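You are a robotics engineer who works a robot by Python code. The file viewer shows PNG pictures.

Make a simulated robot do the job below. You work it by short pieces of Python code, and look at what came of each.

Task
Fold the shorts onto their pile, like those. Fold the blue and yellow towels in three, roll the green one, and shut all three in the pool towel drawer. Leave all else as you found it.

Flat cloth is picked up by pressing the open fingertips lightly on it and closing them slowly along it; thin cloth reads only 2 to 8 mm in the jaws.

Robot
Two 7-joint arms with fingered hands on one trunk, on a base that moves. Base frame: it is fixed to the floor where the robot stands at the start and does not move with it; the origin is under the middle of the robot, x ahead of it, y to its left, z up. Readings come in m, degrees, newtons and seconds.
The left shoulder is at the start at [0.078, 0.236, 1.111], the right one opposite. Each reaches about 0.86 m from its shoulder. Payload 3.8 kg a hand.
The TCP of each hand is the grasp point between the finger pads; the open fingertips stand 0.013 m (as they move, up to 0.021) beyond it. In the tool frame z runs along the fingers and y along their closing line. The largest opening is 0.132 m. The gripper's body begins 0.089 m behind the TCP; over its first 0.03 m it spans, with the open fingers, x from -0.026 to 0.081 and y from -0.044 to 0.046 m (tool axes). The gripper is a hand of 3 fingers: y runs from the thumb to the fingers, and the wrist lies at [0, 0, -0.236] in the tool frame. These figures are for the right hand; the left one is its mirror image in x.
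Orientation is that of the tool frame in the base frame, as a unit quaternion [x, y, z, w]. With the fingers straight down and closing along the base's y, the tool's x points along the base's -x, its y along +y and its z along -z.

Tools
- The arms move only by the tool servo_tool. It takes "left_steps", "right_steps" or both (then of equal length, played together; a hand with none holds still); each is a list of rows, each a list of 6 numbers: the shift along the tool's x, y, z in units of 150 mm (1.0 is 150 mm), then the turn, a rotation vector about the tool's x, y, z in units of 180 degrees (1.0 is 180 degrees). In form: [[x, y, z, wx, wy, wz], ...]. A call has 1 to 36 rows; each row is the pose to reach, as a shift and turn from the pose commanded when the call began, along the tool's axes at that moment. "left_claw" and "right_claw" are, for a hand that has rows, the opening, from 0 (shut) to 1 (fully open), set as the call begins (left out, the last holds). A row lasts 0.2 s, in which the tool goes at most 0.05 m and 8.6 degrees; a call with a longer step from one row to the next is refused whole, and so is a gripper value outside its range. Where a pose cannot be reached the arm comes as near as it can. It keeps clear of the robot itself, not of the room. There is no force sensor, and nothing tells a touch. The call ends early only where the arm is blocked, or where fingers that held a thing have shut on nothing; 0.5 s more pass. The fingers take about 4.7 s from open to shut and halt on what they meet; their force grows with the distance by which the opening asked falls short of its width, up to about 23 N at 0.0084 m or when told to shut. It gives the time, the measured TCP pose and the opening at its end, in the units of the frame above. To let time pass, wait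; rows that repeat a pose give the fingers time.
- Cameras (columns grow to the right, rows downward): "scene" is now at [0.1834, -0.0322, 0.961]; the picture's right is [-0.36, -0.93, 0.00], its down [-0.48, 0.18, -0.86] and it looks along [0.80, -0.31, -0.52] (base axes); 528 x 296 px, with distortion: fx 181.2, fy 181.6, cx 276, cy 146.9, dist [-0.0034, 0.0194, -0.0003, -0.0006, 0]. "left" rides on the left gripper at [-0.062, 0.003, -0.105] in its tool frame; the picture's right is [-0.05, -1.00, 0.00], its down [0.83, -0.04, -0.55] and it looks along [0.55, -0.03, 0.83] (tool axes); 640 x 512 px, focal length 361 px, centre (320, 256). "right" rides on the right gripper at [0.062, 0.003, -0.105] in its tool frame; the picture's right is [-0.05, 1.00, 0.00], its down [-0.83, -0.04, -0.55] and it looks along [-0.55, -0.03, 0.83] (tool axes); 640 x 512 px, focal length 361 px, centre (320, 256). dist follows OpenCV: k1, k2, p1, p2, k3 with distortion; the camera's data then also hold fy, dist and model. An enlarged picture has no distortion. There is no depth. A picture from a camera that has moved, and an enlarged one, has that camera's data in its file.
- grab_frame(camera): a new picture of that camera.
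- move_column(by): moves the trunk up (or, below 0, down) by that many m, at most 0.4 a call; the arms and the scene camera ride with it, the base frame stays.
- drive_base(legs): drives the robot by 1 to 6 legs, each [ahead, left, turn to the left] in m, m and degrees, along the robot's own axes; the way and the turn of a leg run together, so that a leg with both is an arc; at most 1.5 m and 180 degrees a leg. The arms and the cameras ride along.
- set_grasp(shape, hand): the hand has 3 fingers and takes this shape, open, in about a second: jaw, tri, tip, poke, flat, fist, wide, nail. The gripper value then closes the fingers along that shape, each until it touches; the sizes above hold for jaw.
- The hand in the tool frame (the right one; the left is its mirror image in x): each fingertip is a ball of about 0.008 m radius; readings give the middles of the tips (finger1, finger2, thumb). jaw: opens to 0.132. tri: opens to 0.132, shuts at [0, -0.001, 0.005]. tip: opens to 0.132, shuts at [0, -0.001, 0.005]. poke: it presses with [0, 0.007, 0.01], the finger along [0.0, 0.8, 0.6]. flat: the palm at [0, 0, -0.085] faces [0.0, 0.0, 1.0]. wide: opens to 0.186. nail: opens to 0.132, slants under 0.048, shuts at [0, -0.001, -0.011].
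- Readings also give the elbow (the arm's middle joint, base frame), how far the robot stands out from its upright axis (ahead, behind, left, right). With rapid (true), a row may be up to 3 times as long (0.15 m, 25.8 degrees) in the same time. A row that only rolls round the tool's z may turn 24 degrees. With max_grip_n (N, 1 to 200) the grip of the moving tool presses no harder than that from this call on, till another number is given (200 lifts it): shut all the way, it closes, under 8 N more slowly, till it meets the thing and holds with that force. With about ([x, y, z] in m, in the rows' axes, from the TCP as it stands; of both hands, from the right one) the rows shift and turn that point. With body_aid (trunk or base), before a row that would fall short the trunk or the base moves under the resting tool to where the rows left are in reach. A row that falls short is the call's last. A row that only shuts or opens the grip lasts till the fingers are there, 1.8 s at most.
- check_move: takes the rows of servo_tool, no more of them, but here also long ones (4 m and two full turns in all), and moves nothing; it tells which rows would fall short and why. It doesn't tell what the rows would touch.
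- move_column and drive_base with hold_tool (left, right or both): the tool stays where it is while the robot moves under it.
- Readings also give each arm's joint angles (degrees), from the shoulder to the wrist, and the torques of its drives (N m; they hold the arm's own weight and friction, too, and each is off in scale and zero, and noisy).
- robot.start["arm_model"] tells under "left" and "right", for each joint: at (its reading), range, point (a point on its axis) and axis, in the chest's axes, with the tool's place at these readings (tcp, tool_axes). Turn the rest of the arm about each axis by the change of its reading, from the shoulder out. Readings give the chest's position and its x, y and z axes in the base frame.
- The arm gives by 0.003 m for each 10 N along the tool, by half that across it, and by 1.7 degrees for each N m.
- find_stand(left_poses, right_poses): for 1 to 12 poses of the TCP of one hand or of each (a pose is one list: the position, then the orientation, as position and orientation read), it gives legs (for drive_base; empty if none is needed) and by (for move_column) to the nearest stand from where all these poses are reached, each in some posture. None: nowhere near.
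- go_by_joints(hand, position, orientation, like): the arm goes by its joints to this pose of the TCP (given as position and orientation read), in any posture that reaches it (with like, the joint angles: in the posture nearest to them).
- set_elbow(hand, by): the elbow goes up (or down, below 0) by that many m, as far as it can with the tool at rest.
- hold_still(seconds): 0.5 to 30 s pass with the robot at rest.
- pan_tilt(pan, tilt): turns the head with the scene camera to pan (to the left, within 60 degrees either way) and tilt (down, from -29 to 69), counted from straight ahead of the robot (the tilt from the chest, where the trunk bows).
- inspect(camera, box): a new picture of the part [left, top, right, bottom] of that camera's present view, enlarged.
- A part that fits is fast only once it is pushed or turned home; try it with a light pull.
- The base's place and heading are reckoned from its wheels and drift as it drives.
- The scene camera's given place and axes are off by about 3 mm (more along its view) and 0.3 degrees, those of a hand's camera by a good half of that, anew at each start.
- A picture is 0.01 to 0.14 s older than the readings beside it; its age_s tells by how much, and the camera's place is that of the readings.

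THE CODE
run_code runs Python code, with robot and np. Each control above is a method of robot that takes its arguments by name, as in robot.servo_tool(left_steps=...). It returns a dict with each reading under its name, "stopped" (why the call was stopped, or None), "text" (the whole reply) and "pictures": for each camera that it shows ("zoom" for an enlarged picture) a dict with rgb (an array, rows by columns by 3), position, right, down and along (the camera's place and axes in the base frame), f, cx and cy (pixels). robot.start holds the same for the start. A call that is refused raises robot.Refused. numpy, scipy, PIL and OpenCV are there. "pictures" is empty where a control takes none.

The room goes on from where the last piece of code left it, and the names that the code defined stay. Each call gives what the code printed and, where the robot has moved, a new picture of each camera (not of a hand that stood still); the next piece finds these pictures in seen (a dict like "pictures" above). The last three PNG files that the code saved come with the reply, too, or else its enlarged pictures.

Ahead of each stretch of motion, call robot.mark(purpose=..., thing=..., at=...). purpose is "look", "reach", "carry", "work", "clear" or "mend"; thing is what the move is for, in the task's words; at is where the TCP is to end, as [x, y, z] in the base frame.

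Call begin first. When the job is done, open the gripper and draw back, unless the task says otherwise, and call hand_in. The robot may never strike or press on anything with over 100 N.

Request:
begin()

```text
The code runs in /workdir/runs/start0.
t: 0.0
left_position: [0.4344, -0.0445, 0.8569]
left_orientation: [-0.001, 1.0, 0.001, -0.001]
left_grip_width: 0.1319
left_shape: jaw
left_fingertips: [[-0.0118, 0.0742, 0.0046], [0.0127, 0.0742, 0.0051], [-0.0002, -0.0747, 0.0037]]
left_joint angles: [100.7, 28.5, -65.5, 97.3, -98.8, 97.4, -1.5]
left_joint torques: [14.5, 2.84, 5.74, 1.83, -0.01, -0.05, 0.13]
left_elbow: [0.397, 0.25, 1.0601]
right_position: [0.3424, -0.3762, 0.844]
right_orientation: [0.003, 1.0, -0.003, 0.002]
right_grip_width: 0.1319
right_shape: jaw
right_fingertips: [[0.0119, 0.0743, 0.0044], [-0.0123, 0.0734, 0.0044], [0.0001, -0.0754, 0.004]]
right_joint angles: [10.2, 103.3, 3.5, 129.8, 92.5, -74.7, -45.2]
right_joint torques: [4.37, 12.33, 4.55, -0.34, 0.01, -0.07, -0.06]
right_elbow: [0.1159, -0.555, 1.158]
trunk travel left (down, up): [-0.404, 0.077]
robot x, y, heading: [0.0001, -0.0012, 0.1]
stands out: [0.52, 0.28, 0.32, 0.63]
chest position: [0.032, 0.0002, 1.1055]
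chest axes: [[0.9188, 0.0, -0.3947], [0.0, 1.0, 0.0], [0.3947, 0.0, 0.9188]]
head pan, tilt: [-21.0, 31.1]
at 0 s; pictures: scene, right, left
```

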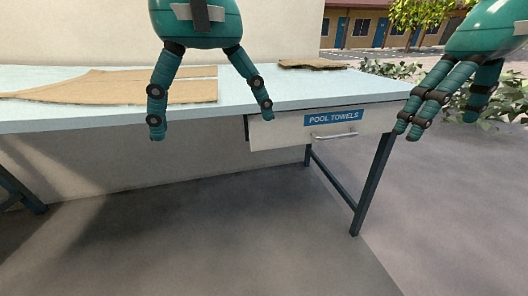

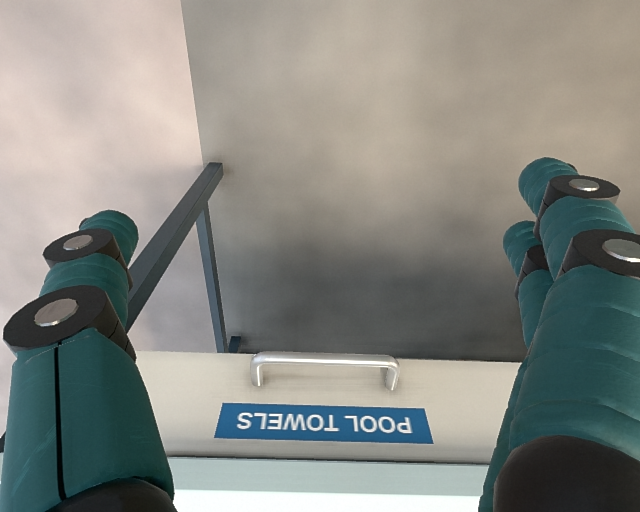

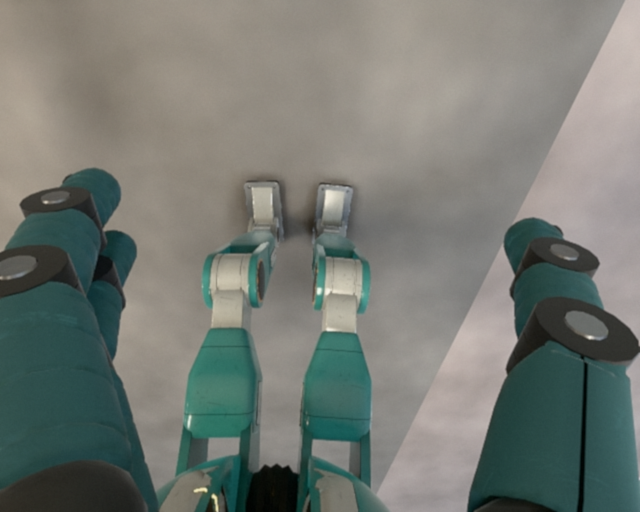

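```python
import json
s=robot.start
print(s.keys())
print(s['arm_model'])
for k,p in s['pictures'].items():
    print(k,{a:(b if a!='rgb' else b.shape) for a,b in p.items()})
print([m for m in dir(robot) if not m.startswith('_')])
r=robot.inspect(camera='scene',box=[0,0,264,148])
r=robot.inspect(camera='scene',box=[220,20,460,160])
print(r['text'])
```

```text
dict_keys(['stopped', 'text', 't', 'left_position', 'left_orientation', 'left_grip_width', 'left_shape', 'left_fingertips', 'left_joint angles', 'left_joint torques', 'left_elbow', 'right_position', 'right_orientation', 'right_grip_width', 'right_shape', 'right_fingertips', 'right_joint angles', 'right_joint torques', 'right_elbow', 'trunk travel left (down, up)', 'robot x, y, heading', 'stands out', 'chest position', 'chest axes', 'head pan, tilt', 'pictures', 'arm_model'])
{'left': {'at': [100.7, 28.51, -65.46, 97.29, -98.76, 97.4, -1.47], 'range': [[-66.0, 170.0], [-23.0, 147.0], [-147.0, 147.0], [2.0, 144.0], [-164.0, 164.0], [-115.0, 115.0], [-172.0, 172.0]], 'point': [[0.02, 0.1739, 0.0], [0.04, 0.2358, 0.0231], [0.1332, 0.2487, 0.0455], [0.3536, 0.2498, 0.1025], [0.3799, 0.1556, 0.122], [0.3749, -0.045, 0.1478], [0.3965, -0.0449, 0.0972]], 'axis': [[0.0, -0.9553, -0.2955], [-0.1856, -0.2904, 0.9387], [-0.9635, -0.1337, -0.2318], [0.2489, -0.1295, -0.9598], [0.0247, 0.9916, -0.1273], [0.919, 0.0276, 0.3932], [-0.3933, -0.0021, 0.9194]], 'slides': [False, False, False, False, False, False, False], 'tcp': [0.4678, -0.0446, -0.0695], 'tool_axes': [[-0.9194, -0.0019, -0.3933], [-0.0026, 1.0, 0.0012], [0.3933, 0.0021, -0.9194]]}, 'right': {'at': [10.21, 103.28, 3.54, 129.82, 92.52, -74.66, -45.24], 'range': [[-66.0, 170.0], [-23.0, 147.0], [-147.0, 147.0], [2.0, 144.0], [-164.0, 164.0], [-115.0, 115.0], [-172.0,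 172.0]], 'point': [[0.02, -0.1739, 0.0], [0.0236, -0.2428, 0.0003], [0.0248, -0.3369, 0.0226], [0.0562, -0.5545, 0.0814], [0.1452, -0.5112, 0.0936], [0.2947, -0.3749, 0.0992], [0.3165, -0.3751, 0.0487]], 'axis': [[0.0, -0.9553, 0.2955], [-0.9842, -0.0524, -0.1693], [0.0121, -0.9729, 0.2307], [-0.2373, 0.2214, 0.9459], [0.7384, 0.6739, 0.0275], [0.6411, -0.714, 0.2815], [0.3972, -0.0052, -0.9177]], 'slides': [False, False, False, False, False, False, False], 'tcp': [0.3885, -0.3761, -0.1177], 'tool_axes': [[-0.9177, 0.0055, -0.3972], [0.0071, 1.0, -0.0025], [0.3972, -0.0052, -0.9177]]}}
scene {'position': array([ 0.1834, -0.0322,  0.961 ]), 'right': array([-0.3578, -0.9338,  0.    ]), 'down': array([-0.4822,  0.1848, -0.8563]), 'along': array([ 0.7996, -0.3064, -0.5164]), 'f': 181.2, 'cx': 276.0, 'cy': 146.9, 'fy': 181.6, 'dist': array([-0.0034,  0.0194, -0.0003, -0.0006,  0.    ]), 'model': 'radial', 'age_s': 0.043, 'rgb': (296, 528, 3)}
right {'position': array([ 0.2806, -0.3731,  0.9487]), 'right': array([ 0.0569,  0.9983, -0.0042]), 'down': array([ 0.8293, -0.0449,  0.557 ]), 'along': array([ 0.5558, -0.0352, -0.8305]), 'f': 360.9, 'cx': 320.0, 'cy': 256.0, 'age_s': 0.015, 'rgb': (512, 640, 3)}
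left {'position': array([ 0.4958, -0.0423,  0.9632]), 'right': array([ 0.0543, -0.9986, -0.0031]), 'down': array([-0.8291, -0.0468,  0.5571]), 'along': array([-0.5564, -0.0278, -0.8305]), 'f': 360.9, 'cx': 320.0, 'cy': 256.0, 'age_s': 0.015, 'rgb': (512, 640, 3)}
['Refused', 'start']
2.13 times; it has an f, cx and cy of its own
at 0 s; pictures: 002_zoom.png, 003_zoom.png
```

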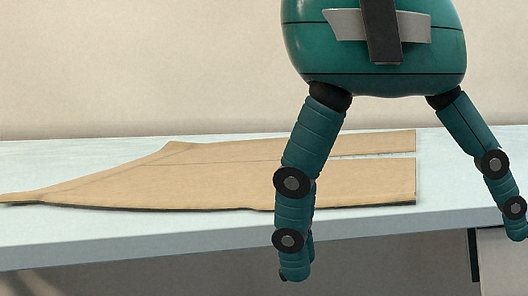

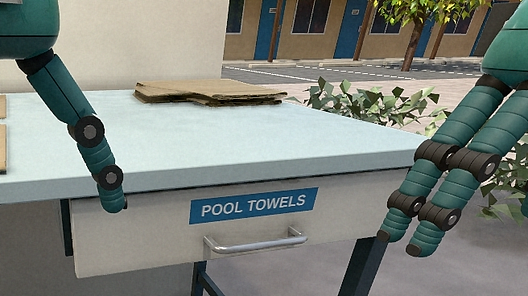

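```python
from PIL import Image
import cv2
def save(p,name,scale=1):
    im=Image.fromarray(p['rgb'] if isinstance(p,dict) else p)
    if scale!=1: im=im.resize((int(im.width*scale),int(im.height*scale)),Image.LANCZOS)
    im.save(name)
P={}
P['s0']=robot.start['pictures']['scene']; P['r0']=robot.start['pictures']['right']
robot.mark(purpose='look',thing='towels and shorts on the table',at=[0.4344,-0.0445,0.8569])
r=robot.pan_tilt(pan=30,tilt=20)
print(r['text'])
P['s1']=r['pictures']['scene']
save(P['s1'],'a.png',2)
```

```text
t: 1.6
left_position: [0.4344, -0.0445, 0.8569]
left_orientation: [-0.001, 1.0, 0.001, -0.001]
left_grip_width: 0.1319
left_shape: jaw
left_fingertips: [[-0.0118, 0.0742, 0.0046], [0.0127, 0.0742, 0.0051], [-0.0002, -0.0747, 0.0037]]
left_joint angles: [100.7, 28.5, -65.5, 97.3, -98.8, 97.4, -1.5]
left_joint torques: [14.56, 3.08, 5.39, 1.39, 0.02, -0.02, 0.1]
left_elbow: [0.397, 0.25, 1.0601]
right_position: [0.3424, -0.3762, 0.844]
right_orientation: [0.003, 1.0, -0.003, 0.002]
right_grip_width: 0.1319
right_shape: jaw
right_fingertips: [[0.0119, 0.0743, 0.0044], [-0.0123, 0.0734, 0.0044], [0.0001, -0.0754, 0.004]]
right_joint angles: [10.2, 103.3, 3.5, 129.8, 92.5, -74.7, -45.2]
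right_joint torques: [4.63, 12.16, 5.11, -0.3, 0.01, -0.05, -0.1]
right_elbow: [0.1159, -0.555, 1.158]
trunk travel left (down, up): [-0.404, 0.077]
robot x, y, heading: [0.0001, -0.0012, 0.1]
stands out: [0.52, 0.28, 0.32, 0.63]
chest position: [0.032, 0.0002, 1.1055]
chest axes: [[0.9188, 0.0, -0.3947], [0.0, 1.0, 0.0], [0.3947, 0.0, 0.9188]]
head pan, tilt: [29.9, 20.1]
Traceback (most recent call last):
  File "code2", line 12, in <module>
    P['s1']=r['pictures']['scene']
            ~~~~~~~~~~~~~^^^^^^^^^
KeyError: 'scene'
at 2 s; pictures: scene
```

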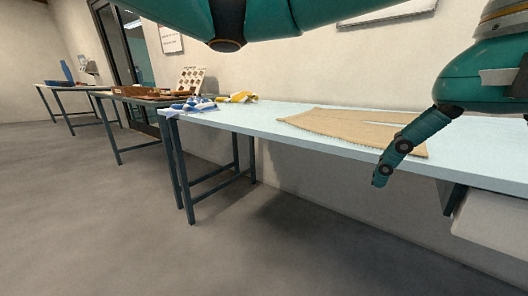

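```python
P['s1']=seen['scene']
print({a:(b if a!='rgb' else b.shape) for a,b in P['s1'].items()})
r=robot.inspect(camera='scene',box=[150,65,280,138]); P['z1']=r['pictures']['zoom']; save(P['z1'],'a.png',2)
r=robot.inspect(camera='scene',box=[260,80,460,192]); P['z2']=r['pictures']['zoom']; save(P['z2'],'b.png',2)
print({a:(b if a!='rgb' else b.shape) for a,b in P['z1'].items()})
```

```text
{'position': array([0.1801, 0.0464, 0.9786]), 'right': array([ 0.4987, -0.8668,  0.    ]), 'down': array([-0.2978, -0.1714, -0.9391]), 'along': array([ 0.814 ,  0.4683, -0.3436]), 'f': 181.2, 'cx': 276.0, 'cy': 146.9, 'fy': 181.6, 'dist': array([-0.0034,  0.0194, -0.0003, -0.0006,  0.    ]), 'model': 'radial', 'age_s': 0.031, 'rgb': (296, 528, 3)}
{'position': array([0.1801, 0.0464, 0.9786]), 'right': array([ 0.4987, -0.8668,  0.    ]), 'down': array([-0.2978, -0.1714, -0.9391]), 'along': array([ 0.814 ,  0.4683, -0.3436]), 'f': 736.4, 'cx': 510.8, 'cy': 331.8, 'age_s': 0.031, 'rgb': (296, 528, 3)}
at 2 s; pictures: a.png, b.png
```

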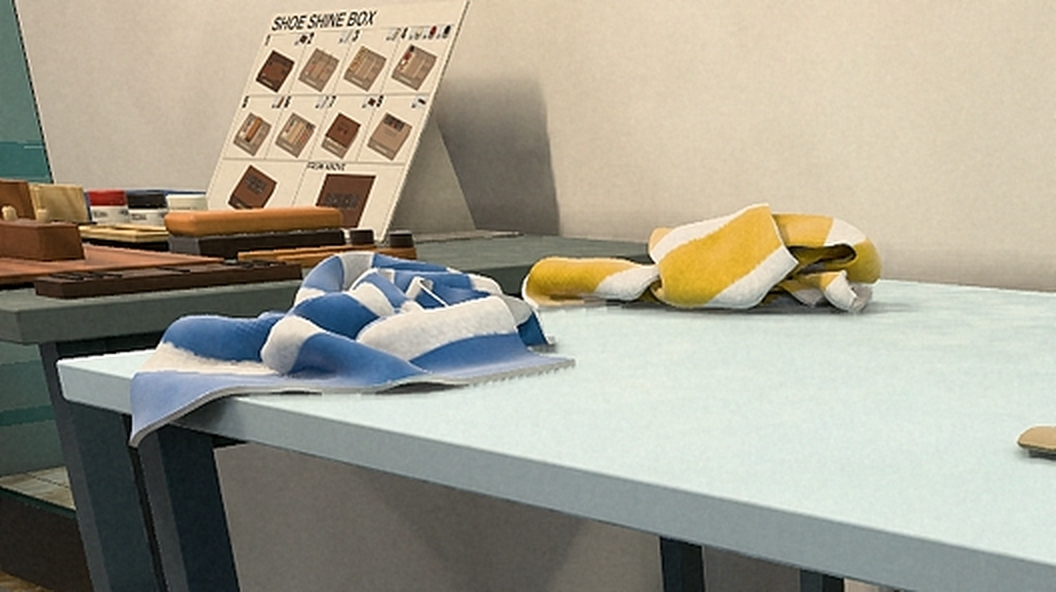

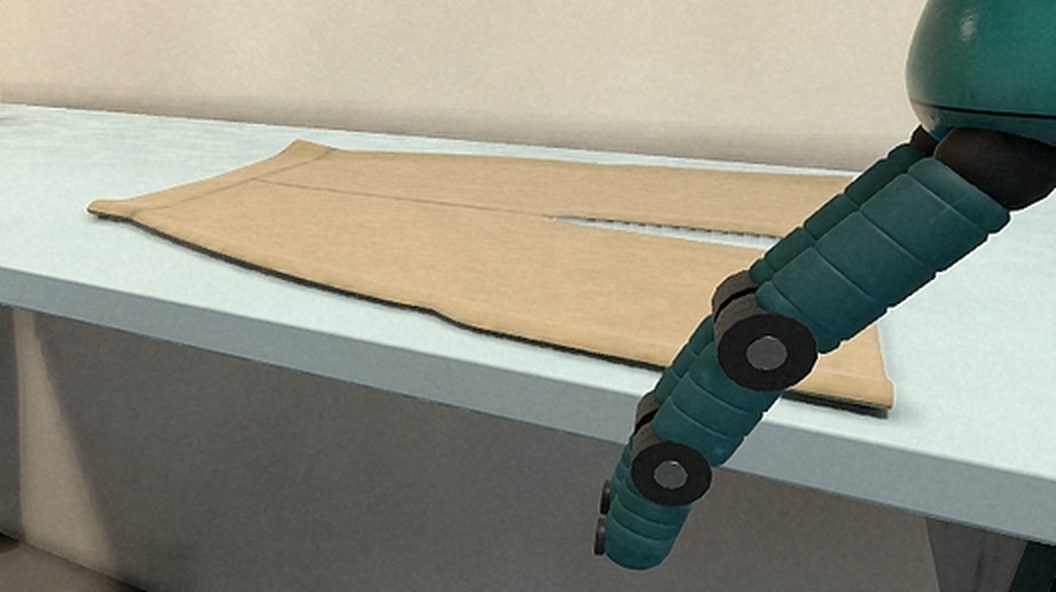

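```python
def ray(p,u,v):
    x=(u-p['cx'])/p['f']; y=(v-p['cy'])/p.get('fy',p['f'])
    if 'dist' in p and p['dist'] is not None:
        K=np.array([[p['f'],0,p['cx']],[0,p.get('fy',p['f']),p['cy']],[0,0,1]])
        q=cv2.undistortPoints(np.array([[[u,v]]],float),K,np.array(p['dist']))[0,0]; x,y=q
    d=np.array(p['along'])+x*np.array(p['right'])+y*np.array(p['down'])
    return np.array(p['position']),d/np.linalg.norm(d)
def onz(p,u,v,z):
    o,d=ray(p,u,v); return o+d*(z-o[2])/d[2]
def onx(p,u,v,x):
    o,d=ray(p,u,v); return o+d*(x-o[0])/d[0]
def tri(obs):
    A=np.zeros((3,3));b=np.zeros(3)
    R=[ray(*o) for o in obs]
    for o,d in R:
        M=np.eye(3)-np.outer(d,d);A+=M;b+=M@o
    X=np.linalg.solve(A,b)
    return X,[float(np.linalg.norm(np.cross(X-o,d))) for o,d in R]
def proj(p,X):
    X=np.atleast_2d(np.array(X,float))-np.array(p['position'])
    z=X@np.array(p['along']); x=X@np.array(p['right'])/z; y=X@np.array(p['down'])/z
    if 'dist' in p and p['dist'] is not None:
        k1,k2,p1,p2,k3=p['dist']; r2=x*x+y*y; f=1+k1*r2+k2*r2**2+k3*r2**3
        x,y=x*f+2*p1*x*y+p2*(r2+2*x*x), y*f+p1*(r2+2*y*y)+2*p2*x*y
    return np.stack([p['f']*x+p['cx'],p.get('fy',p['f'])*y+p['cy'],z],1)
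np.set_printoptions(precision=4,suppress=True)
r=robot.pan_tilt(pan=0,tilt=-5)
print(r['pictures'].keys())
r=robot.grab_frame(camera='scene'); P['s2']=r['pictures']['scene']; save(P['s2'],'a.png',2)
```

```text
dict_keys([])
at 3 s; pictures: scene, a.png
```

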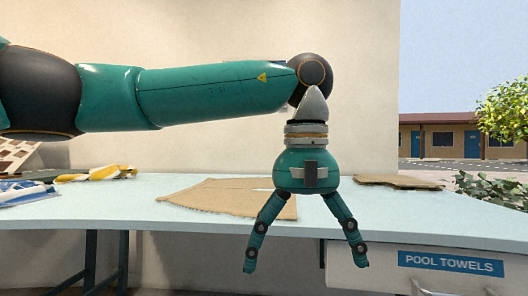

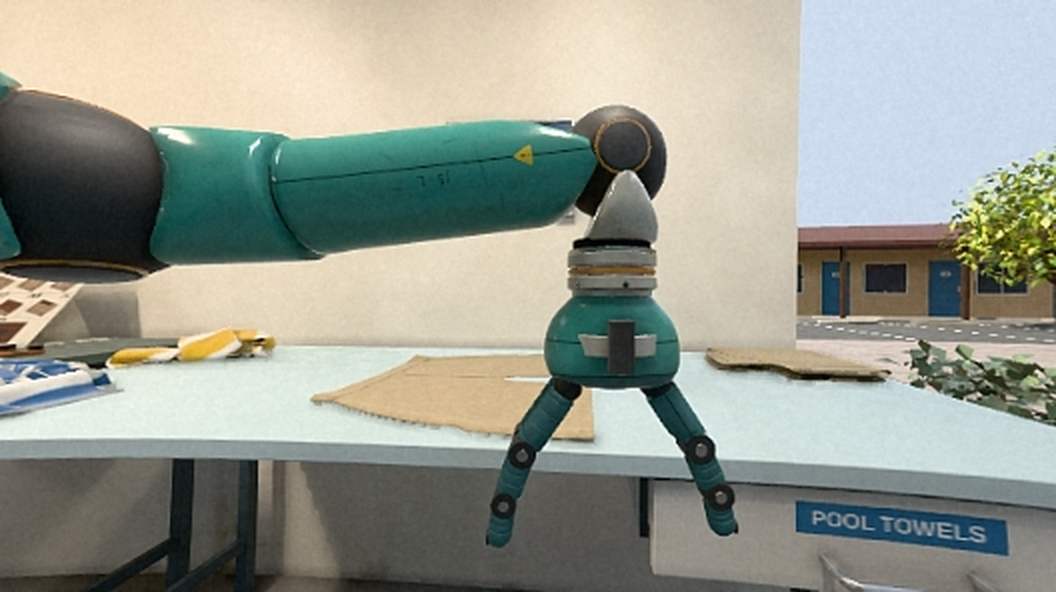

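```python
print({a:(b if a!='rgb' else b.shape) for a,b in P['s2'].items()})
r=robot.inspect(camera='scene',box=[310,200,528,296]); P['z3']=r['pictures']['zoom']; save(P['z3'],'a.png',2)
r=robot.inspect(camera='right',box=[180,300,480,512]); P['z4']=r['pictures']['zoom']; save(P['z4'],'b.png',1.5)
r=robot.inspect(camera='scene',box=[340,150,460,217]); P['z5']=r['pictures']['zoom']; save(P['z5'],'c.png',2)
for k in['z3','z4','z5']: print(P[k]['rgb'].shape)
# label corners, s0 zoom (003) vs right camera
```

```text
{'position': array([ 0.1894, -0.0002,  1.0109]), 'right': array([-0.0015, -1.    ,  0.    ]), 'down': array([-0.0014,  0.    , -1.    ]), 'along': array([ 1.    , -0.0015, -0.0014]), 'f': 181.2, 'cx': 276.0, 'cy': 146.9, 'fy': 181.6, 'dist': array([-0.0034,  0.0194, -0.0003, -0.0006,  0.    ]), 'model': 'radial', 'age_s': 0.047, 'rgb': (296, 528, 3)}
(296, 528, 3)
(512, 640, 3)
(296, 528, 3)
at 3 s; pictures: a.png, b.png, c.png
```

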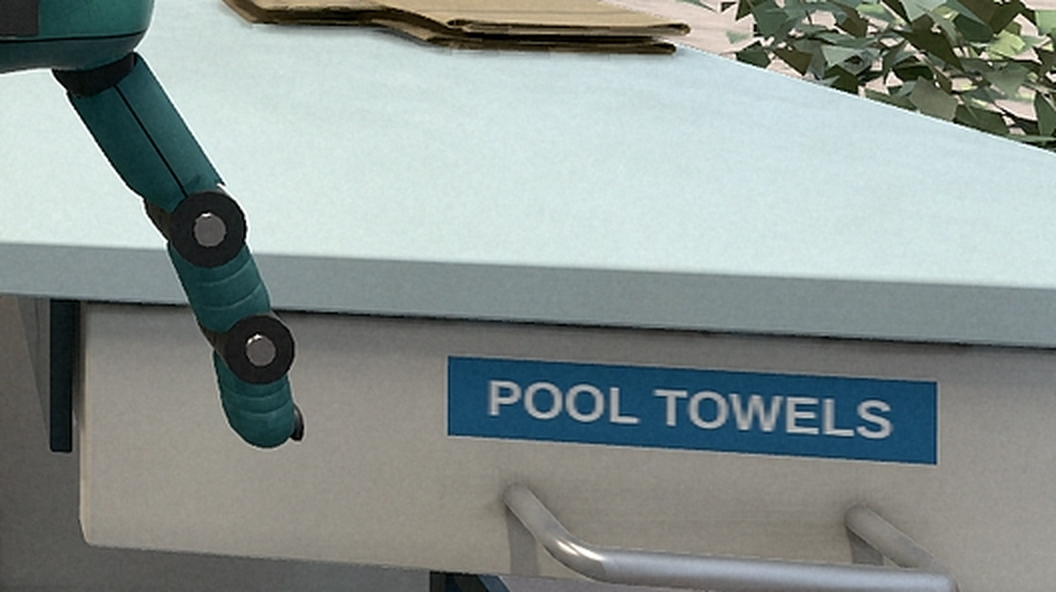

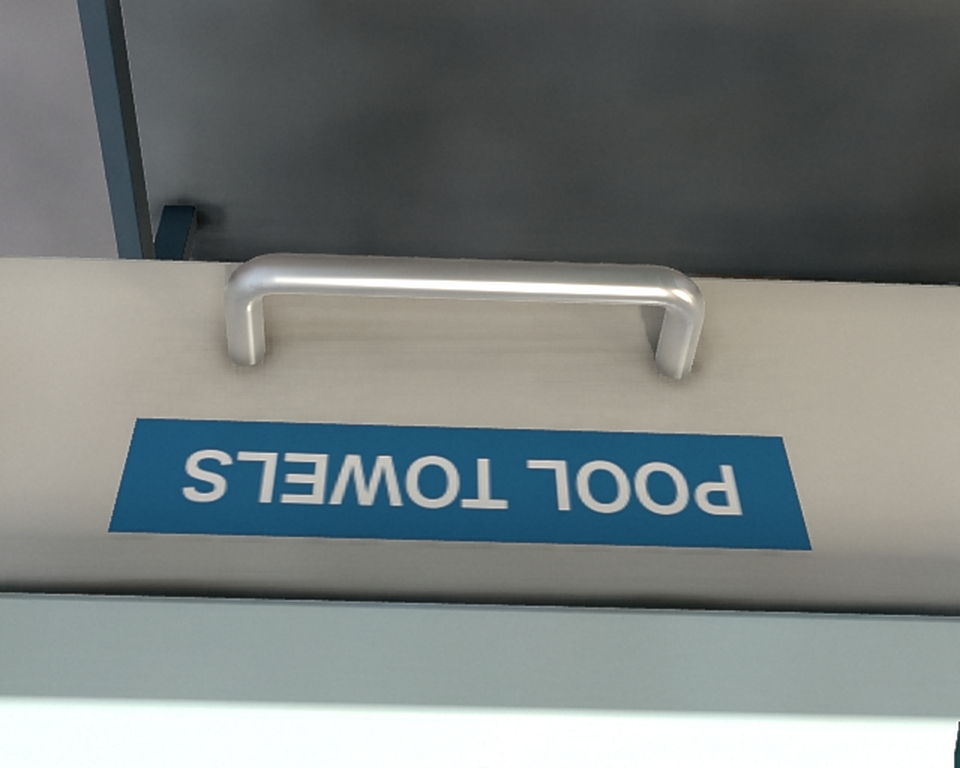

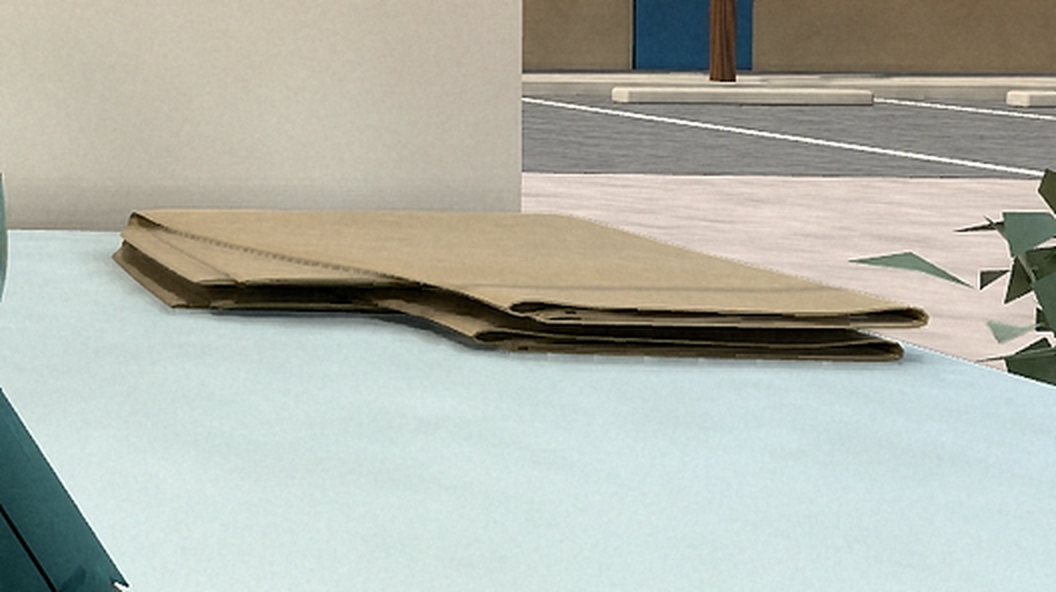

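```python
a=[(448,356),(937,381),(937,464),(448,435)]; b=[(812,550),(108,531),(137,418),(782,437)]
for (u,v),(u2,v2) in zip(a,b):
    print(tri([(P['z3'],u/2,v/2),(P['z4'],u2/1.5,v2/1.5)]))
# handle feet
print(tri([(P['z3'],517/2,496/2),(P['z4'],674/1.5,368/1.5)]))
print(tri([(P['z3'],860/2,518/2),(P['z4'],246/1.5,354/1.5)]))
print('bar',tri([(P['z3'],590/2,563/2),(P['z4'],685/1.5,290/1.5)]))
# table top edge: intersect planes
def plane(p,a,b):
    o,d1=ray(p,*a);_,d2=ray(p,*b);n=np.cross(d1,d2);n/=np.linalg.norm(n);return n,n@o
def line(pl1,pl2,ys):
    for y in ys:
        print(np.linalg.solve(np.array([pl1[0],pl2[0],[0,1,0]]),[pl1[1],pl2[1],y]))
print('top edge');line(plane(P['z3'],(0,241/2),(528,288/2)),plane(P['z4'],(0,697/1.5),(940/1.5,716/1.5)),[-0.5,-0.2,0.2])
print('low edge');line(plane(P['z3'],(0,295/2),(528,346/2)),plane(P['z4'],(0,594/1.5),(960/1.5,613/1.5)),[-0.5,-0.2,0.2])
```

```text
(array([ 0.6179, -0.2873,  0.7672]), [0.0002699336698285434, 0.00026993366982860326])
(array([ 0.599 , -0.49  ,  0.7666]), [0.0003569286297809777, 0.00035692862978096475])
(array([ 0.5988, -0.4899,  0.7303]), [0.00027539620716995493, 0.0002753962071697981])
(array([ 0.6181, -0.2874,  0.7308]), [0.00017260630557528543, 0.00017260630557539158])
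(array([ 0.6161, -0.3175,  0.7049]), [0.0004698970578800493, 0.0004698970578798221])
(array([ 0.6026, -0.4599,  0.7043]), [0.00020356878383266222, 0.00020356878383233915])
bar (array([ 0.5743, -0.3166,  0.7071]), [0.0004020146614319826, 0.00040201466143211325])
top edge
[ 0.6017 -0.5     0.8087]
[ 0.7458 -0.2     0.7594]
[0.9381 0.2    0.6937]
low edge
[ 0.5357 -0.5     0.8157]
[ 0.2946 -0.2     0.9492]
[-0.0268  0.2     1.1273]
at 3 s; pictures: none, as the robot has not moved
```

```python
from scipy.optimize import least_squares
def fitline(obs,x0):
    def res(q):
        th,off,z=q; n=np.array([np.cos(th),np.sin(th),0]); d=np.array([-np.sin(th),np.cos(th),0]); p=n*off+[0,0,z]
        out=[]
        for ob in obs:
            o,r=ray(*ob); c=np.cross(r,d); out.append((o-p)@c/np.linalg.norm(c))
        return out
    f=least_squares(res,x0); return np.degrees(f.x[0]),f.x[1:],f.fun
top=[(P['z3'],0,241/2),(P['z3'],528,288/2),(P['z4'],0,697/1.5),(P['z4'],940/1.5,716/1.5),(P['z2'],0,267/2),(P['z2'],528,481/2),(P['z1'],60/2,364/2),(P['z1'],528,538/2)]
print(fitline(top,[-0.09,0.6,0.8]))
low=[(P['z3'],0,295/2),(P['z3'],528,346/2),(P['z4'],0,594/1.5),(P['z4'],960/1.5,613/1.5),(P['z2'],0,305/2),(P['z2'],528,545/2),(P['z1'],65/2,398/2)]
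print(fitline(low,[-0.09,0.6,0.8]))
```

```text
(np.float64(-5.70603025240229), array([0.5678, 0.8429]), array([ 0.0017,  0.0011, -0.0002, -0.0008, -0.0028, -0.0043, -0.0006,
        0.006 ]))
(np.float64(-6.093511660474202), array([0.637 , 0.7891]), array([-0.0003,  0.0011,  0.0008, -0.0014, -0.0011, -0.0001,  0.001 ]))
at 3 s; pictures: none, as the robot has not moved
```

```python
th=np.radians(-5.5); nT=np.array([np.cos(th),np.sin(th),0]); dT=np.array([-np.sin(th),np.cos(th),0])
def onplane(p,u,v,n,c):
    o,d=ray(p,u,v); return o+d*(c-n@o)/(n@d)
for off in (0.62,0.63,0.64):
    print(off,[round(float(onplane(*ob,nT,off)[2]),4) for ob in top],[round(float(onplane(*ob,nT,off)[2]),4) for ob in low])
Z=0.82
print('shorts')
for q in [(88,208),(298,141),(891,410),(553,218)]: print(onz(P['z2'],q[0]/2,q[1]/2,Z+.005))
for q in [(311,400),(416,356),(594,439),(505,379)]: print(onz(P['s2'],q[0]/2,q[1]/2,Z+.005))
print('pile')
for q in [(110,262),(172,308),(485,347),(903,358)]: print(onz(P['z5'],q[0]/2,q[1]/2,Z))
print('table corner',onz(P['z1'],58/2,362/2,Z),'back',onz(P['z1'],500,290/2,Z),onz(P['z5'],20,230/2,Z),'right',onz(P['z5'],528,386/2,Z),onz(P['s0'],420,86,Z))
print('blue',onz(P['z1'],574/2,363/2,Z),onz(P['z1'],300/2,390/2,Z),'yellow',onz(P['z1'],530/2,305/2,Z),onz(P['z1'],865/2,310/2,Z))
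```

```text
0.62 [0.8218, 0.8204, 0.82, 0.8195, 0.822, 0.8196, 0.8256, 0.8325] [0.7971, 0.7964, 0.7962, 0.7951, 0.7968, 0.7957, 0.8021]
0.63 [0.8174, 0.816, 0.8158, 0.8152, 0.8185, 0.816, 0.8222, 0.8292] [0.7921, 0.7914, 0.7912, 0.79, 0.7927, 0.7916, 0.7981]
0.64 [0.813, 0.8116, 0.8116, 0.811, 0.815, 0.8125, 0.8187, 0.8259] [0.7872, 0.7865, 0.7862, 0.785, 0.7886, 0.7875, 0.7942]
shorts
[0.8349 0.4246 0.825 ]
[1.298  0.4062 0.825 ]
[ 0.647  -0.0558  0.825 ]
[0.9781 0.1002 0.825 ]
[0.8248 0.4192 0.825 ]
[1.2665 0.402  0.825 ]
[ 0.6522 -0.0546  0.825 ]
[0.9769 0.1007 0.825 ]
pile
[ 1.2392 -0.4398  0.82  ]
[ 1.096 -0.415  0.82 ]
[ 1.0018 -0.5307  0.82  ]
[ 0.9785 -0.7216  0.82  ]
table corner [0.7553 1.1686 0.82  ] back [1.5079 0.8358 0.82  ] [ 1.3688 -0.4426  0.82  ] right [ 0.9252 -0.7433  0.82  ] [ 0.5961 -0.7053  0.82  ]
blue [0.9351 0.8468 0.82  ] [0.7661 0.9136 0.82  ] yellow [1.1736 1.1493 0.82  ] [1.2977 0.8541 0.82  ]
at 3 s; pictures: none, as the robot has not moved
```

```python
from scipy.spatial.transform import Rotation as Rot, Slerp
L0=robot.start['pictures']['left']
print(onz(L0,262,182,0.02),onz(L0,262,228,0.05))
for z in (0.3,0.4,0.5,0.6): print(z,onz(L0,235,260,z),onz(L0,235,340,z),onz(L0,225,430,z),onz(L0,200,490,z))
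def ori(yaw,pitch=0,roll=0):
    # fingers down, tool x -> -X at yaw 0; pitch>0 tilts the fingers toward +X of the world before yaw-independent; 
    R0=Rot.from_quat([0,1,0,0])
    return Rot.from_euler('y',-pitch,degrees=True)*Rot.from_euler('x',roll,degrees=True)*Rot.from_euler('z',yaw,degrees=True)*R0
for pitch in (0,20,40):
  for x in (1.0,1.25):
    q=list(ori(0,pitch).as_quat())
    try:
        r=robot.find_stand(left_poses=[[x,0.40,0.83]+q],right_poses=[[x,0.0,0.83]+q]); print(pitch,x,r['text'])
    except Exception as e: print(e)
```

```text
[0.1011 0.0998 0.02  ] [-0.0279  0.1003  0.05  ]
0.3 [0.0301 0.1243 0.3   ] [-0.2262  0.1438  0.3   ] [-0.6512  0.2089  0.3   ] [-1.0792  0.3456  0.3   ]
0.4 [0.1003 0.0992 0.4   ] [-0.1173  0.1158  0.4   ] [-0.4783  0.171   0.4   ] [-0.8417  0.2871  0.4   ]
0.5 [0.1705 0.074  0.5   ] [-0.0085  0.0877  0.5   ] [-0.3053  0.1331  0.5   ] [-0.6042  0.2286  0.5   ]
0.6 [0.2407 0.0489 0.6   ] [0.1004 0.0596 0.6   ] [-0.1324  0.0953  0.6   ] [-0.3667  0.1701  0.6   ]
0 1.0 legs: [[0.45, 0.225, 0.0]]
by: 0.0
0 1.25 legs: None
by: None
20 1.0 legs: [[0.375, 0.15, 0.0]]
by: 0.0
20 1.25 legs: None
by: None
40 1.0 legs: [[0.3, 0.15, 0.0]]
by: -0.1
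40 1.25 legs: [[0.525, 0.225, 0.0]]
by: 0.0
at 3 s; pictures: scene
```

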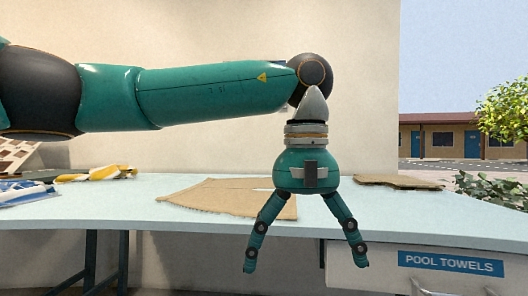

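```python
AM=robot.start['arm_model']
def fk(h,q,full=False):
    m=AM[h]; R=np.eye(3); t=np.zeros(3); pts=[]
    for i in range(7):
        a=np.array(m['axis'][i]); p=np.array(m['point'][i])
        pts.append(R@p+t)
        Ri=Rot.from_rotvec(a/np.linalg.norm(a)*np.radians(q[i]-m['at'][i])).as_matrix()
        t=R@(p-Ri@p)+t; R=R@Ri
    T=np.array(m['tool_axes']).T
    out=(R@np.array(m['tcp'])+t, R@T)
    return out+(pts,) if full else out
LAST=[robot.start]
def upd(r):
    if 'left_position' in r: LAST[0]=r
    return r
def chest(r=None):
    r=r or LAST[0]; return np.array(r['chest position']),np.array(r['chest axes']).T
def meas(h,r=None):
    r=r or LAST[0]; return np.array(r[h+'_position']),Rot.from_quat(r[h+'_orientation'])
def ik(h,pos,R,q0=None,ch=None,wq=0.0005):
    c,C=ch or chest(); p=C.T@(np.array(pos)-c); Rt=C.T@R.as_matrix()
    q0=np.array(q0 if q0 is not None else LAST[0][h+'_joint angles'],float)
    lo,hi=np.array(AM[h]['range']).T
    def res(q):
        a,b=fk(h,q); return np.r_[(a-p),0.2*Rot.from_matrix(b@Rt.T).as_rotvec(),wq*np.radians(q-q0)]
    f=least_squares(res,np.clip(q0,lo+2.1,hi-2.1),bounds=(lo+2,hi-2),x_scale=57)
    return f.x.round(0),round(float(np.linalg.norm(f.fun[:6])),4)
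for h in('left','right'):
    a,b,pts=fk(h,robot.start[h+'_joint angles'],True); c,C=chest(); print(C@a+c,[ (C@p+c).round(3) for p in pts])
CMD={h:meas(h) for h in('left','right')}
def sync(hs=('left','right')):
    for h in hs: CMD[h]=meas(h)
def plan(ways,v=0.04,w=7.5,ease=True,start=None,spline=False,minrows=1):
    """ways: {hand:[(pos,R),...]} equal length. returns {hand:[(pos,R)...]} per row"""
    hs=list(ways); n=len(ways[hs[0]])
    W={h:[(start or CMD)[h]]+[(np.array(p,float),R) for p,R in ways[h]] for h in hs}
    seg=[]
    for i in range(n):
        seg.append(max(max(np.linalg.norm(W[h][i+1][0]-W[h][i][0])/v,np.degrees((W[h][i+1][1]*W[h][i][1].inv()).magnitude())/w,1e-3) for h in hs))
    S=np.r_[0,np.cumsum(seg)]
    from scipy.interpolate import PchipInterpolator
    F={}
    for h in hs:
        Pp=np.array([x[0] for x in W[h]])
        fp=PchipInterpolator(S,Pp) if (spline and n>1) else (lambda s,Pp=Pp:np.array([np.interp(s,S,Pp[:,k]) for k in range(3)]).T)
        F[h]=(fp,Slerp(S,Rot.concatenate([x[1] for x in W[h]])))
    ss=np.linspace(0,S[-1],400); cost=np.zeros(399)
    for h in hs:
        pp=F[h][0](ss); rr=F[h][1](ss)
        cost=np.maximum(cost,np.maximum(np.linalg.norm(np.diff(pp,axis=0),axis=1)/v,np.degrees((rr[1:]*rr[:-1].inv()).magnitude())/w))
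    A=np.r_[0,np.cumsum(cost+1e-9)]
    N=max(minrows,int(np.ceil(A[-1]+(1.3 if ease and A[-1]>1.5 else 0))))
    wts=np.ones(N)
    if ease and N>=4: wts[0]=0.55; wts[-1]=0.4; wts[-2]=0.85
    tt=np.cumsum(wts)/wts.sum()*A[-1]
    sq=np.clip(np.interp(tt,A,ss),0,S[-1])
    return {h:[(np.array(F[h][0](s)).reshape(3),F[h][1](s)) for s in sq] for h in hs}
def torows(h,poses,base=None):
    p0,R0=base or CMD[h]
    return [[float(x) for x in np.r_[R0.inv().apply(p-p0)/0.15,(R0.inv()*R).as_rotvec()/np.pi]] for p,R in poses]
def brief(r):
    s='t %.1f '%r['t']
    for h in('left','right'):
        e=meas(h,r)[0]-CMD[h][0]; ea=np.degrees((meas(h,r)[1]*CMD[h][1].inv()).magnitude())
        s+='\n %s p%s err(mm)%s %.1fdeg w %.4f q%s elb%s'%(h[0],r[h+'_position'],(e*1000).round(1),ea,r[h+'_grip_width'],[round(x) for x in r[h+'_joint angles']],np.round(r[h+'_elbow'],2))
    s+='\n base %s chest %s stopped: %s'%(r['robot x, y, heading'],r['chest position'],r['stopped'])
    print(s)
def play(PL,lc=None,rc=None,quiet=False,**kw):
    N=len(next(iter(PL.values()))); i=0
    while i<N:
        k=min(36,N-i) if N-i<=36 else int(np.ceil((N-i)/np.ceil((N-i)/36)))
        a={h+'_steps':torows(h,PL[h][i:i+k]) for h in PL}
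        if lc is not None and 'left' in PL: a['left_claw']=float(lc)
        if rc is not None and 'right' in PL: a['right_claw']=float(rc)
        r=upd(robot.servo_tool(**a,**kw))
        for h in PL: CMD[h]=PL[h][i+k-1]
        if r['stopped']:
            print('STOPPED',r['stopped']); brief(r); print(r['text'][:300]); sync(list(PL)); raise RuntimeError('stopped')
        i+=k
    if not quiet: brief(r)
    return r
def go(L=None,R=None,lc=None,rc=None,v=0.04,w=7.5,ease=True,spline=False,minrows=1,**kw):
    ways={}
    if L is not None: ways['left']=L if isinstance(L,list) else [L]
    if R is not None: ways['right']=R if isinstance(R,list) else [R]
    return play(plan(ways,v,w,ease,spline=spline,minrows=minrows),lc,rc,**kw)
def chk(L=None,R=None):
    a={}
    if L is not None: a['left_steps']=torows('left',L if isinstance(L,list) else [L])
    if R is not None: a['right_steps']=torows('right',R if isinstance(R,list) else [R])
    r=robot.check_move(**a); print(r['text']); return r
print(ik('left',[0.55,0.25,1.25],ori(0,70)))
for q0 in ([10,103,3,130,92,-75,135],[10,103,3,130,-88,75,-45],[100,28,65,97,98,-97,0],[100,28,-65,97,-98,97,0]):
    print(ik('right',[0.55,-0.25,1.25],ori(180,70),q0), ik('right',[0.55,-0.2,0.85],ori(180,30),q0))
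print(ik('left',[0.55,0.2,0.85],ori(0,30)))
chk(L=([0.55,0.25,1.25],ori(0,70)),R=([0.45,-0.35,1.15],ori(0,0)))
```

```text
[ 0.4344 -0.0443  0.8568] [array([0.05 , 0.174, 1.098]), array([0.078, 0.236, 1.111]), array([0.172, 0.249, 1.095]), array([0.397, 0.25 , 1.06 ]), array([0.429, 0.156, 1.068]), array([ 0.435, -0.045,  1.093]), array([ 0.435, -0.045,  1.038])]
[ 0.3423 -0.3763  0.8438] [array([ 0.05 , -0.174,  1.098]), array([ 0.054, -0.243,  1.096]), array([ 0.064, -0.337,  1.117]), array([ 0.116, -0.554,  1.158]), array([ 0.202, -0.511,  1.134]), array([ 0.342, -0.375,  1.08 ]), array([ 0.342, -0.375,  1.025])]
(array([ 109.,   89.,  -40.,  127., -119.,   83.,  -25.]), 0.0)
(array([ 18., 133.,  35., 121.,  72., -53., 166.]), 0.0) (array([ 63.,  55., -33., 119.,  44., -95., 149.]), 0.0)
(array([  18.,  133.,   35.,  121., -108.,   53.,  -14.]), 0.0) (array([  63.,   55.,  -33.,  119., -136.,   95.,  -31.]), 0.0)
(array([  89.,   56.,   -2.,  126.,   42., -113.,  131.]), 0.0) (array([  56.,  -10.,   19.,  119.,  -18., -113.,   77.]), 0.0)
(array([ 109.,   89.,  -40.,  127., -119.,   84.,  -26.]), 0.0) (array([  86.,   70.,  -66.,  120., -126.,   76.,  -15.]), 0.0)
(array([  86.,   70.,  -66.,  120., -126.,   76.,  -15.]), 0.0)
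every row is in reach
left fingertips at the last pose, as now bent (base frame): [[0.559, 0.324, 1.26], [0.551, 0.324, 1.237], [0.554, 0.175, 1.249]]
right fingertips at the last pose, as now bent (base frame): [[0.439, -0.276, 1.145], [0.463, -0.276, 1.145], [0.451, -0.425, 1.146]]
at 3 s; pictures: scene
```

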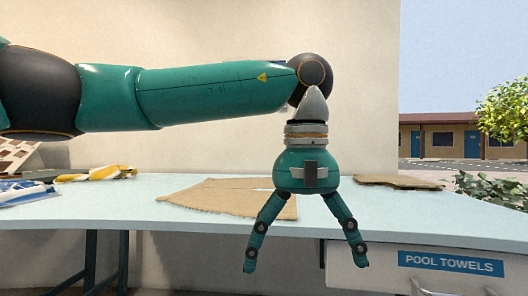

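```python
robot.mark(purpose='reach',thing='shorts (ready pose above the table)',at=[0.62,0.25,1.22])
go(L=([0.62,0.25,1.22],ori(0,65)))
qR=ik('right',[0.62,-0.30,1.22],ori(180,65),[109,89,-40,127,-119,84,-26])[0]; print(qR)
robot.mark(purpose='reach',thing='shorts (ready pose above the table)',at=[0.62,-0.30,1.22])
r=upd(robot.go_by_joints(hand='right',position=[0.62,-0.30,1.22],orientation=list(ori(180,65).as_quat()),like=[float(x) for x in LAST[0]['left_joint angles']]))
sync(['right']); brief(r); print(r['stands out'])
```

```text
t 6.2 
 l p[0.6203, 0.2505, 1.2206] err(mm)[0.3 0.5 0.6] 0.3deg w 0.1319 q[110, 83, -49, 114, -121, 78, -31] elb[0.26 0.48 1.2 ]
 r p[0.3424, -0.3761, 0.8439] err(mm)[ 0.   0.1 -0.1] 0.0deg w 0.1319 q[11, 103, 3, 130, 92, -74, -45] elb[ 0.12 -0.55  1.16]
 base [0.0001, -0.0012, 0.1] chest [0.0319, -0.0001, 1.1061] stopped: None
[ 103.   89.  -43.  113. -118.   73.  -37.]
t 11.7 
 l p[0.62, 0.25, 1.2202] err(mm)[0.  0.  0.2] 0.3deg w 0.1319 q[110, 83, -49, 114, -121, 78, -31] elb[0.27 0.48 1.2 ]
 r p[0.6198, -0.2999, 1.2203] err(mm)[0. 0. 0.] 0.0deg w 0.1319 q[112, 92, -55, 113, -116, 68, -35] elb[ 0.22 -0.51  1.21]
 base [0.0001, -0.0012, 0.1] chest [0.032, -0.0001, 1.1058] stopped: None
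[0.64, 0.28, 0.56, 0.58]
at 12 s; pictures: scene, right, left
```

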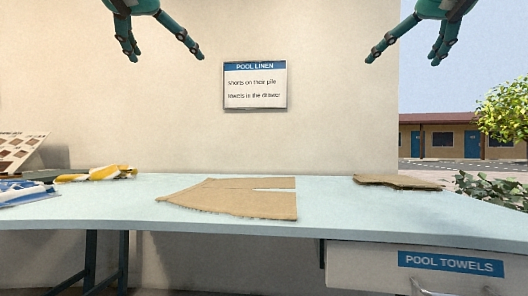

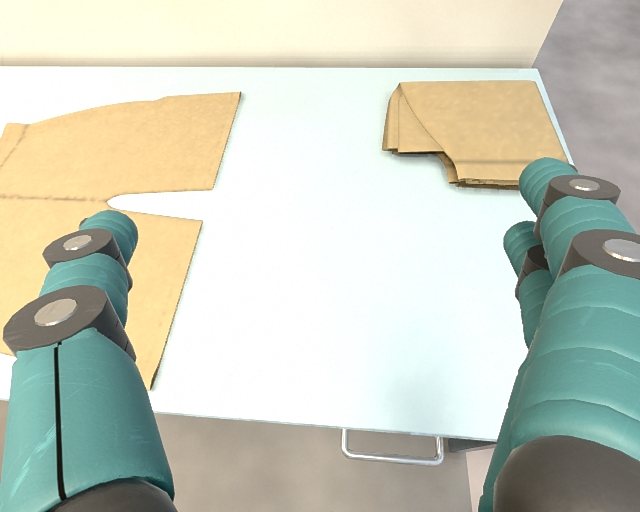

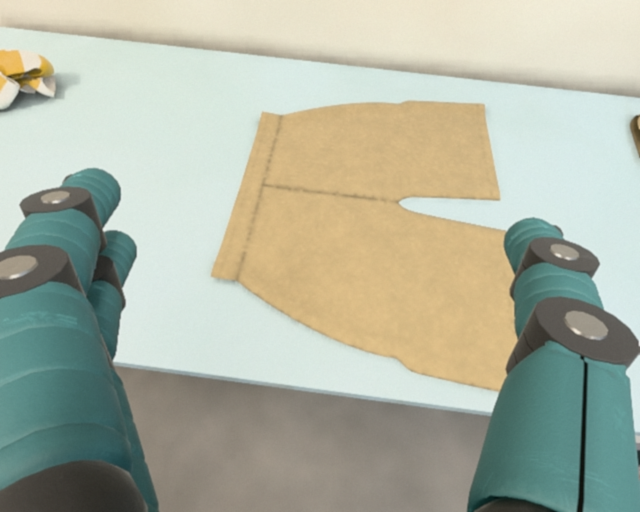

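```python
P['l1']=seen['left'];P['r1']=seen['right'];P['s3']=seen['scene']
r=robot.inspect(camera='right',box=[370,50,590,226]); P['z6']=r['pictures']['zoom']; save(P['z6'],'a.png',1.6)
print(tri([(P['l1'],484,104),(P['r1'],240,92),(P['s3'],295,177)]))
print(tri([(P['l1'],500,199),(P['r1'],213,189),(P['s3'],295,188)]))
print(tri([(P['l1'],398,203),(P['r1'],107,203)]))
print(tri([(P['l1'],262,112),(P['r1'],6,123),(P['s3'],208,178)]))
print(tri([(P['r1'],151,388),(P['s3'],297,220)]))
print(tri([(P['l1'],212,275),(P['s3'],155.5,200)]))
r=robot.inspect(camera='scene',box=[0,140,150,224]); save(r['pictures']['zoom'],'b.png',2)
r=robot.inspect(camera='scene',box=[345,155,455,217]); save(r['pictures']['zoom'],'c.png',2)
```

```text
(array([ 1.2653, -0.1175,  0.8337]), [0.006707953616532812, 0.00793769211001629, 0.0035730436958387344])
(array([ 0.9949, -0.0905,  0.8283]), [0.006043651426763958, 0.005954103542658004, 0.0046053582618218614])
(array([0.9728, 0.0976, 0.8292]), [0.005493608698038636, 0.005493608698038578])
(array([1.1865, 0.3666, 0.8423]), [0.009135726492962829, 0.011060642898931829, 0.005814725248470628])
(array([ 0.6545, -0.0541,  0.8238]), [0.000898494668385174, 0.0008984946683852692])
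(array([0.8023, 0.4002, 0.8328]), [0.0034193955044814154, 0.0034193955044814783])
at 12 s; pictures: a.png, b.png, c.png
```

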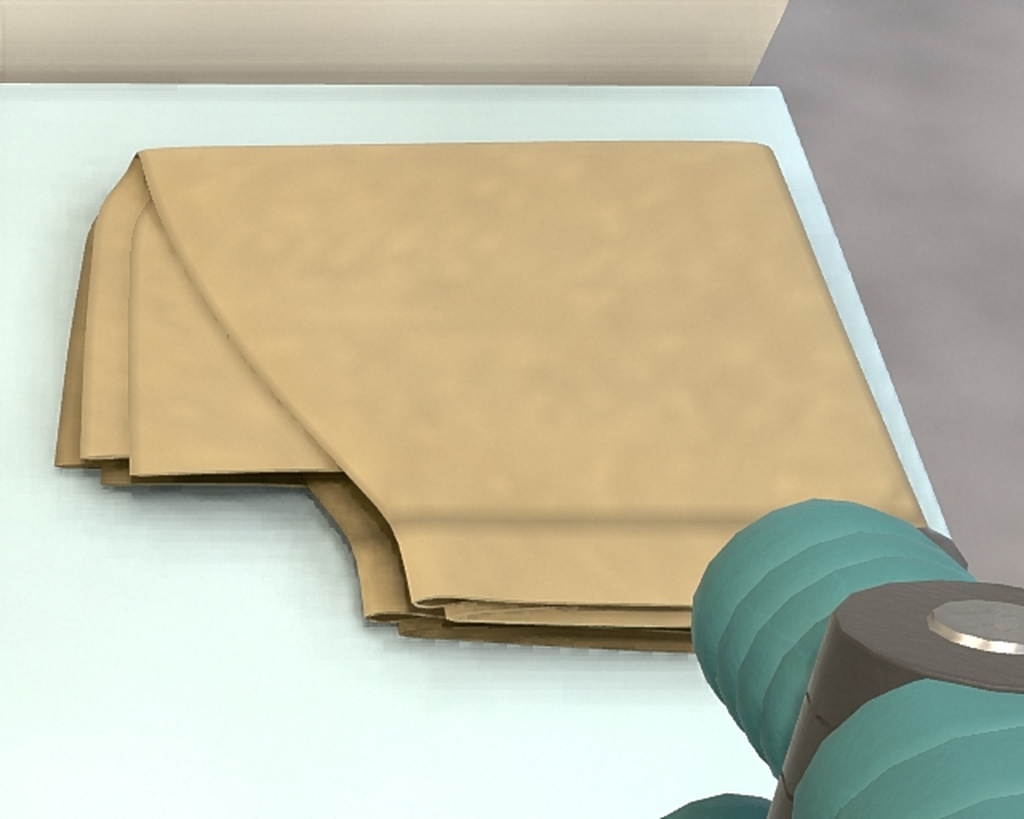

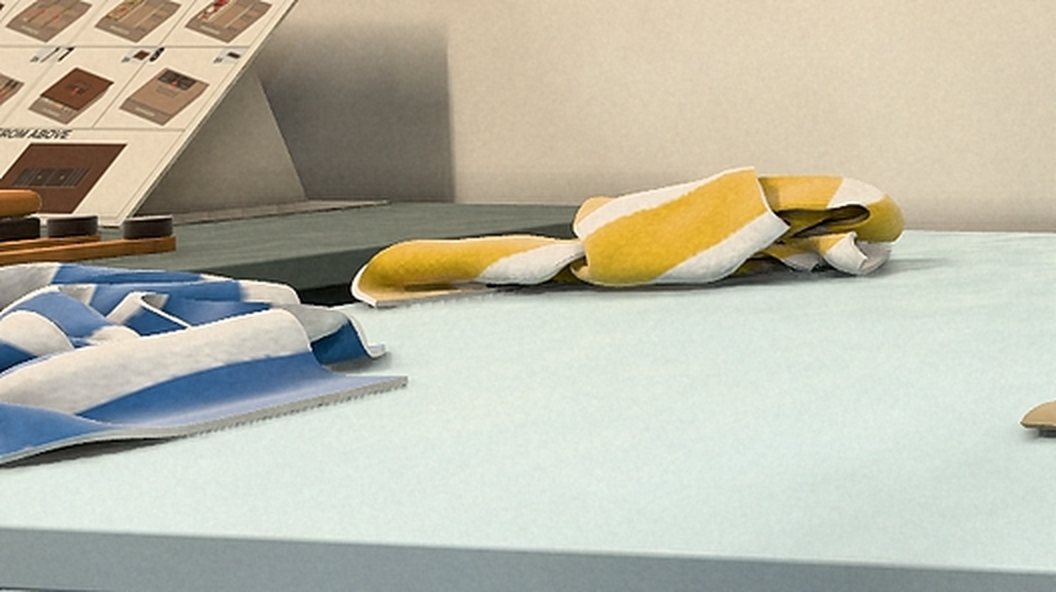

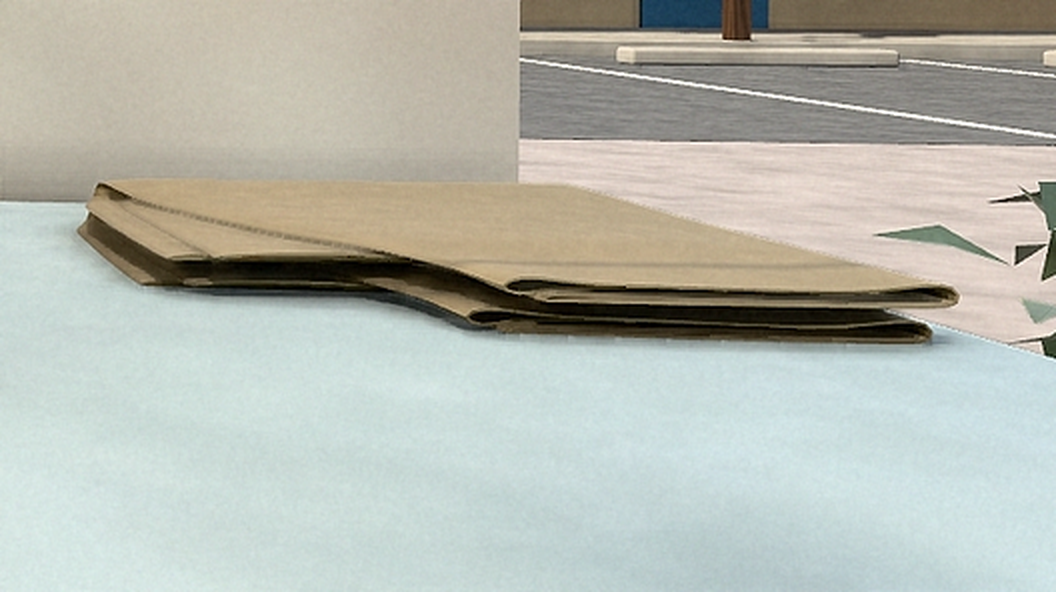

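```python
from PIL import ImageDraw
def ortho(p,x0,x1,y0,y1,z=0.825,s=1000,name=None,grid=0.05,pts=None):
    H=int((x1-x0)*s);W=int((y1-y0)*s)
    xs=x1-(np.arange(H)+.5)/s; ys=y1-(np.arange(W)+.5)/s
    X,Y=np.meshgrid(xs,ys,indexing='ij'); q=proj(p,np.stack([X.ravel(),Y.ravel(),np.full(X.size,z)],1))
    q[q[:,2]<0.01,:2]=-10
    im=cv2.remap(p['rgb'],(q[:,0]-.5).reshape(H,W).astype('f4'),(q[:,1]-.5).reshape(H,W).astype('f4'),cv2.INTER_CUBIC)
    I=Image.fromarray(im); d=ImageDraw.Draw(I,'RGBA')
    if grid:
        for x in np.arange(np.ceil(x0/grid)*grid,x1,grid):
            v=(x1-x)*s; d.line([0,v,W,v],fill=(0,0,0,50)); d.text((2,v),'%.2f'%x,fill=(255,0,0))
        for y in np.arange(np.ceil(y0/grid)*grid,y1,grid):
            u=(y1-y)*s; d.line([u,0,u,H],fill=(0,0,0,50)); d.text((u+1,2),'%.2f'%y,fill=(255,0,0))
    for t in (pts or []):
        u=(y1-t[1])*s;v=(x1-t[0])*s; d.ellipse([u-4,v-4,u+4,v+4],outline=(255,0,255),width=2)
    if name: I.save(name)
    return I
ortho(P['l1'],0.55,1.45,-0.3,0.8,name='a.png'); ortho(P['r1'],0.5,1.4,-0.85,0.35,name='b.png'); ortho(P['z6'],0.9,1.35,-0.8,-0.35,z=0.845,s=2000,name='c.png')
```

```text
at 12 s; pictures: a.png, b.png, c.png
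```

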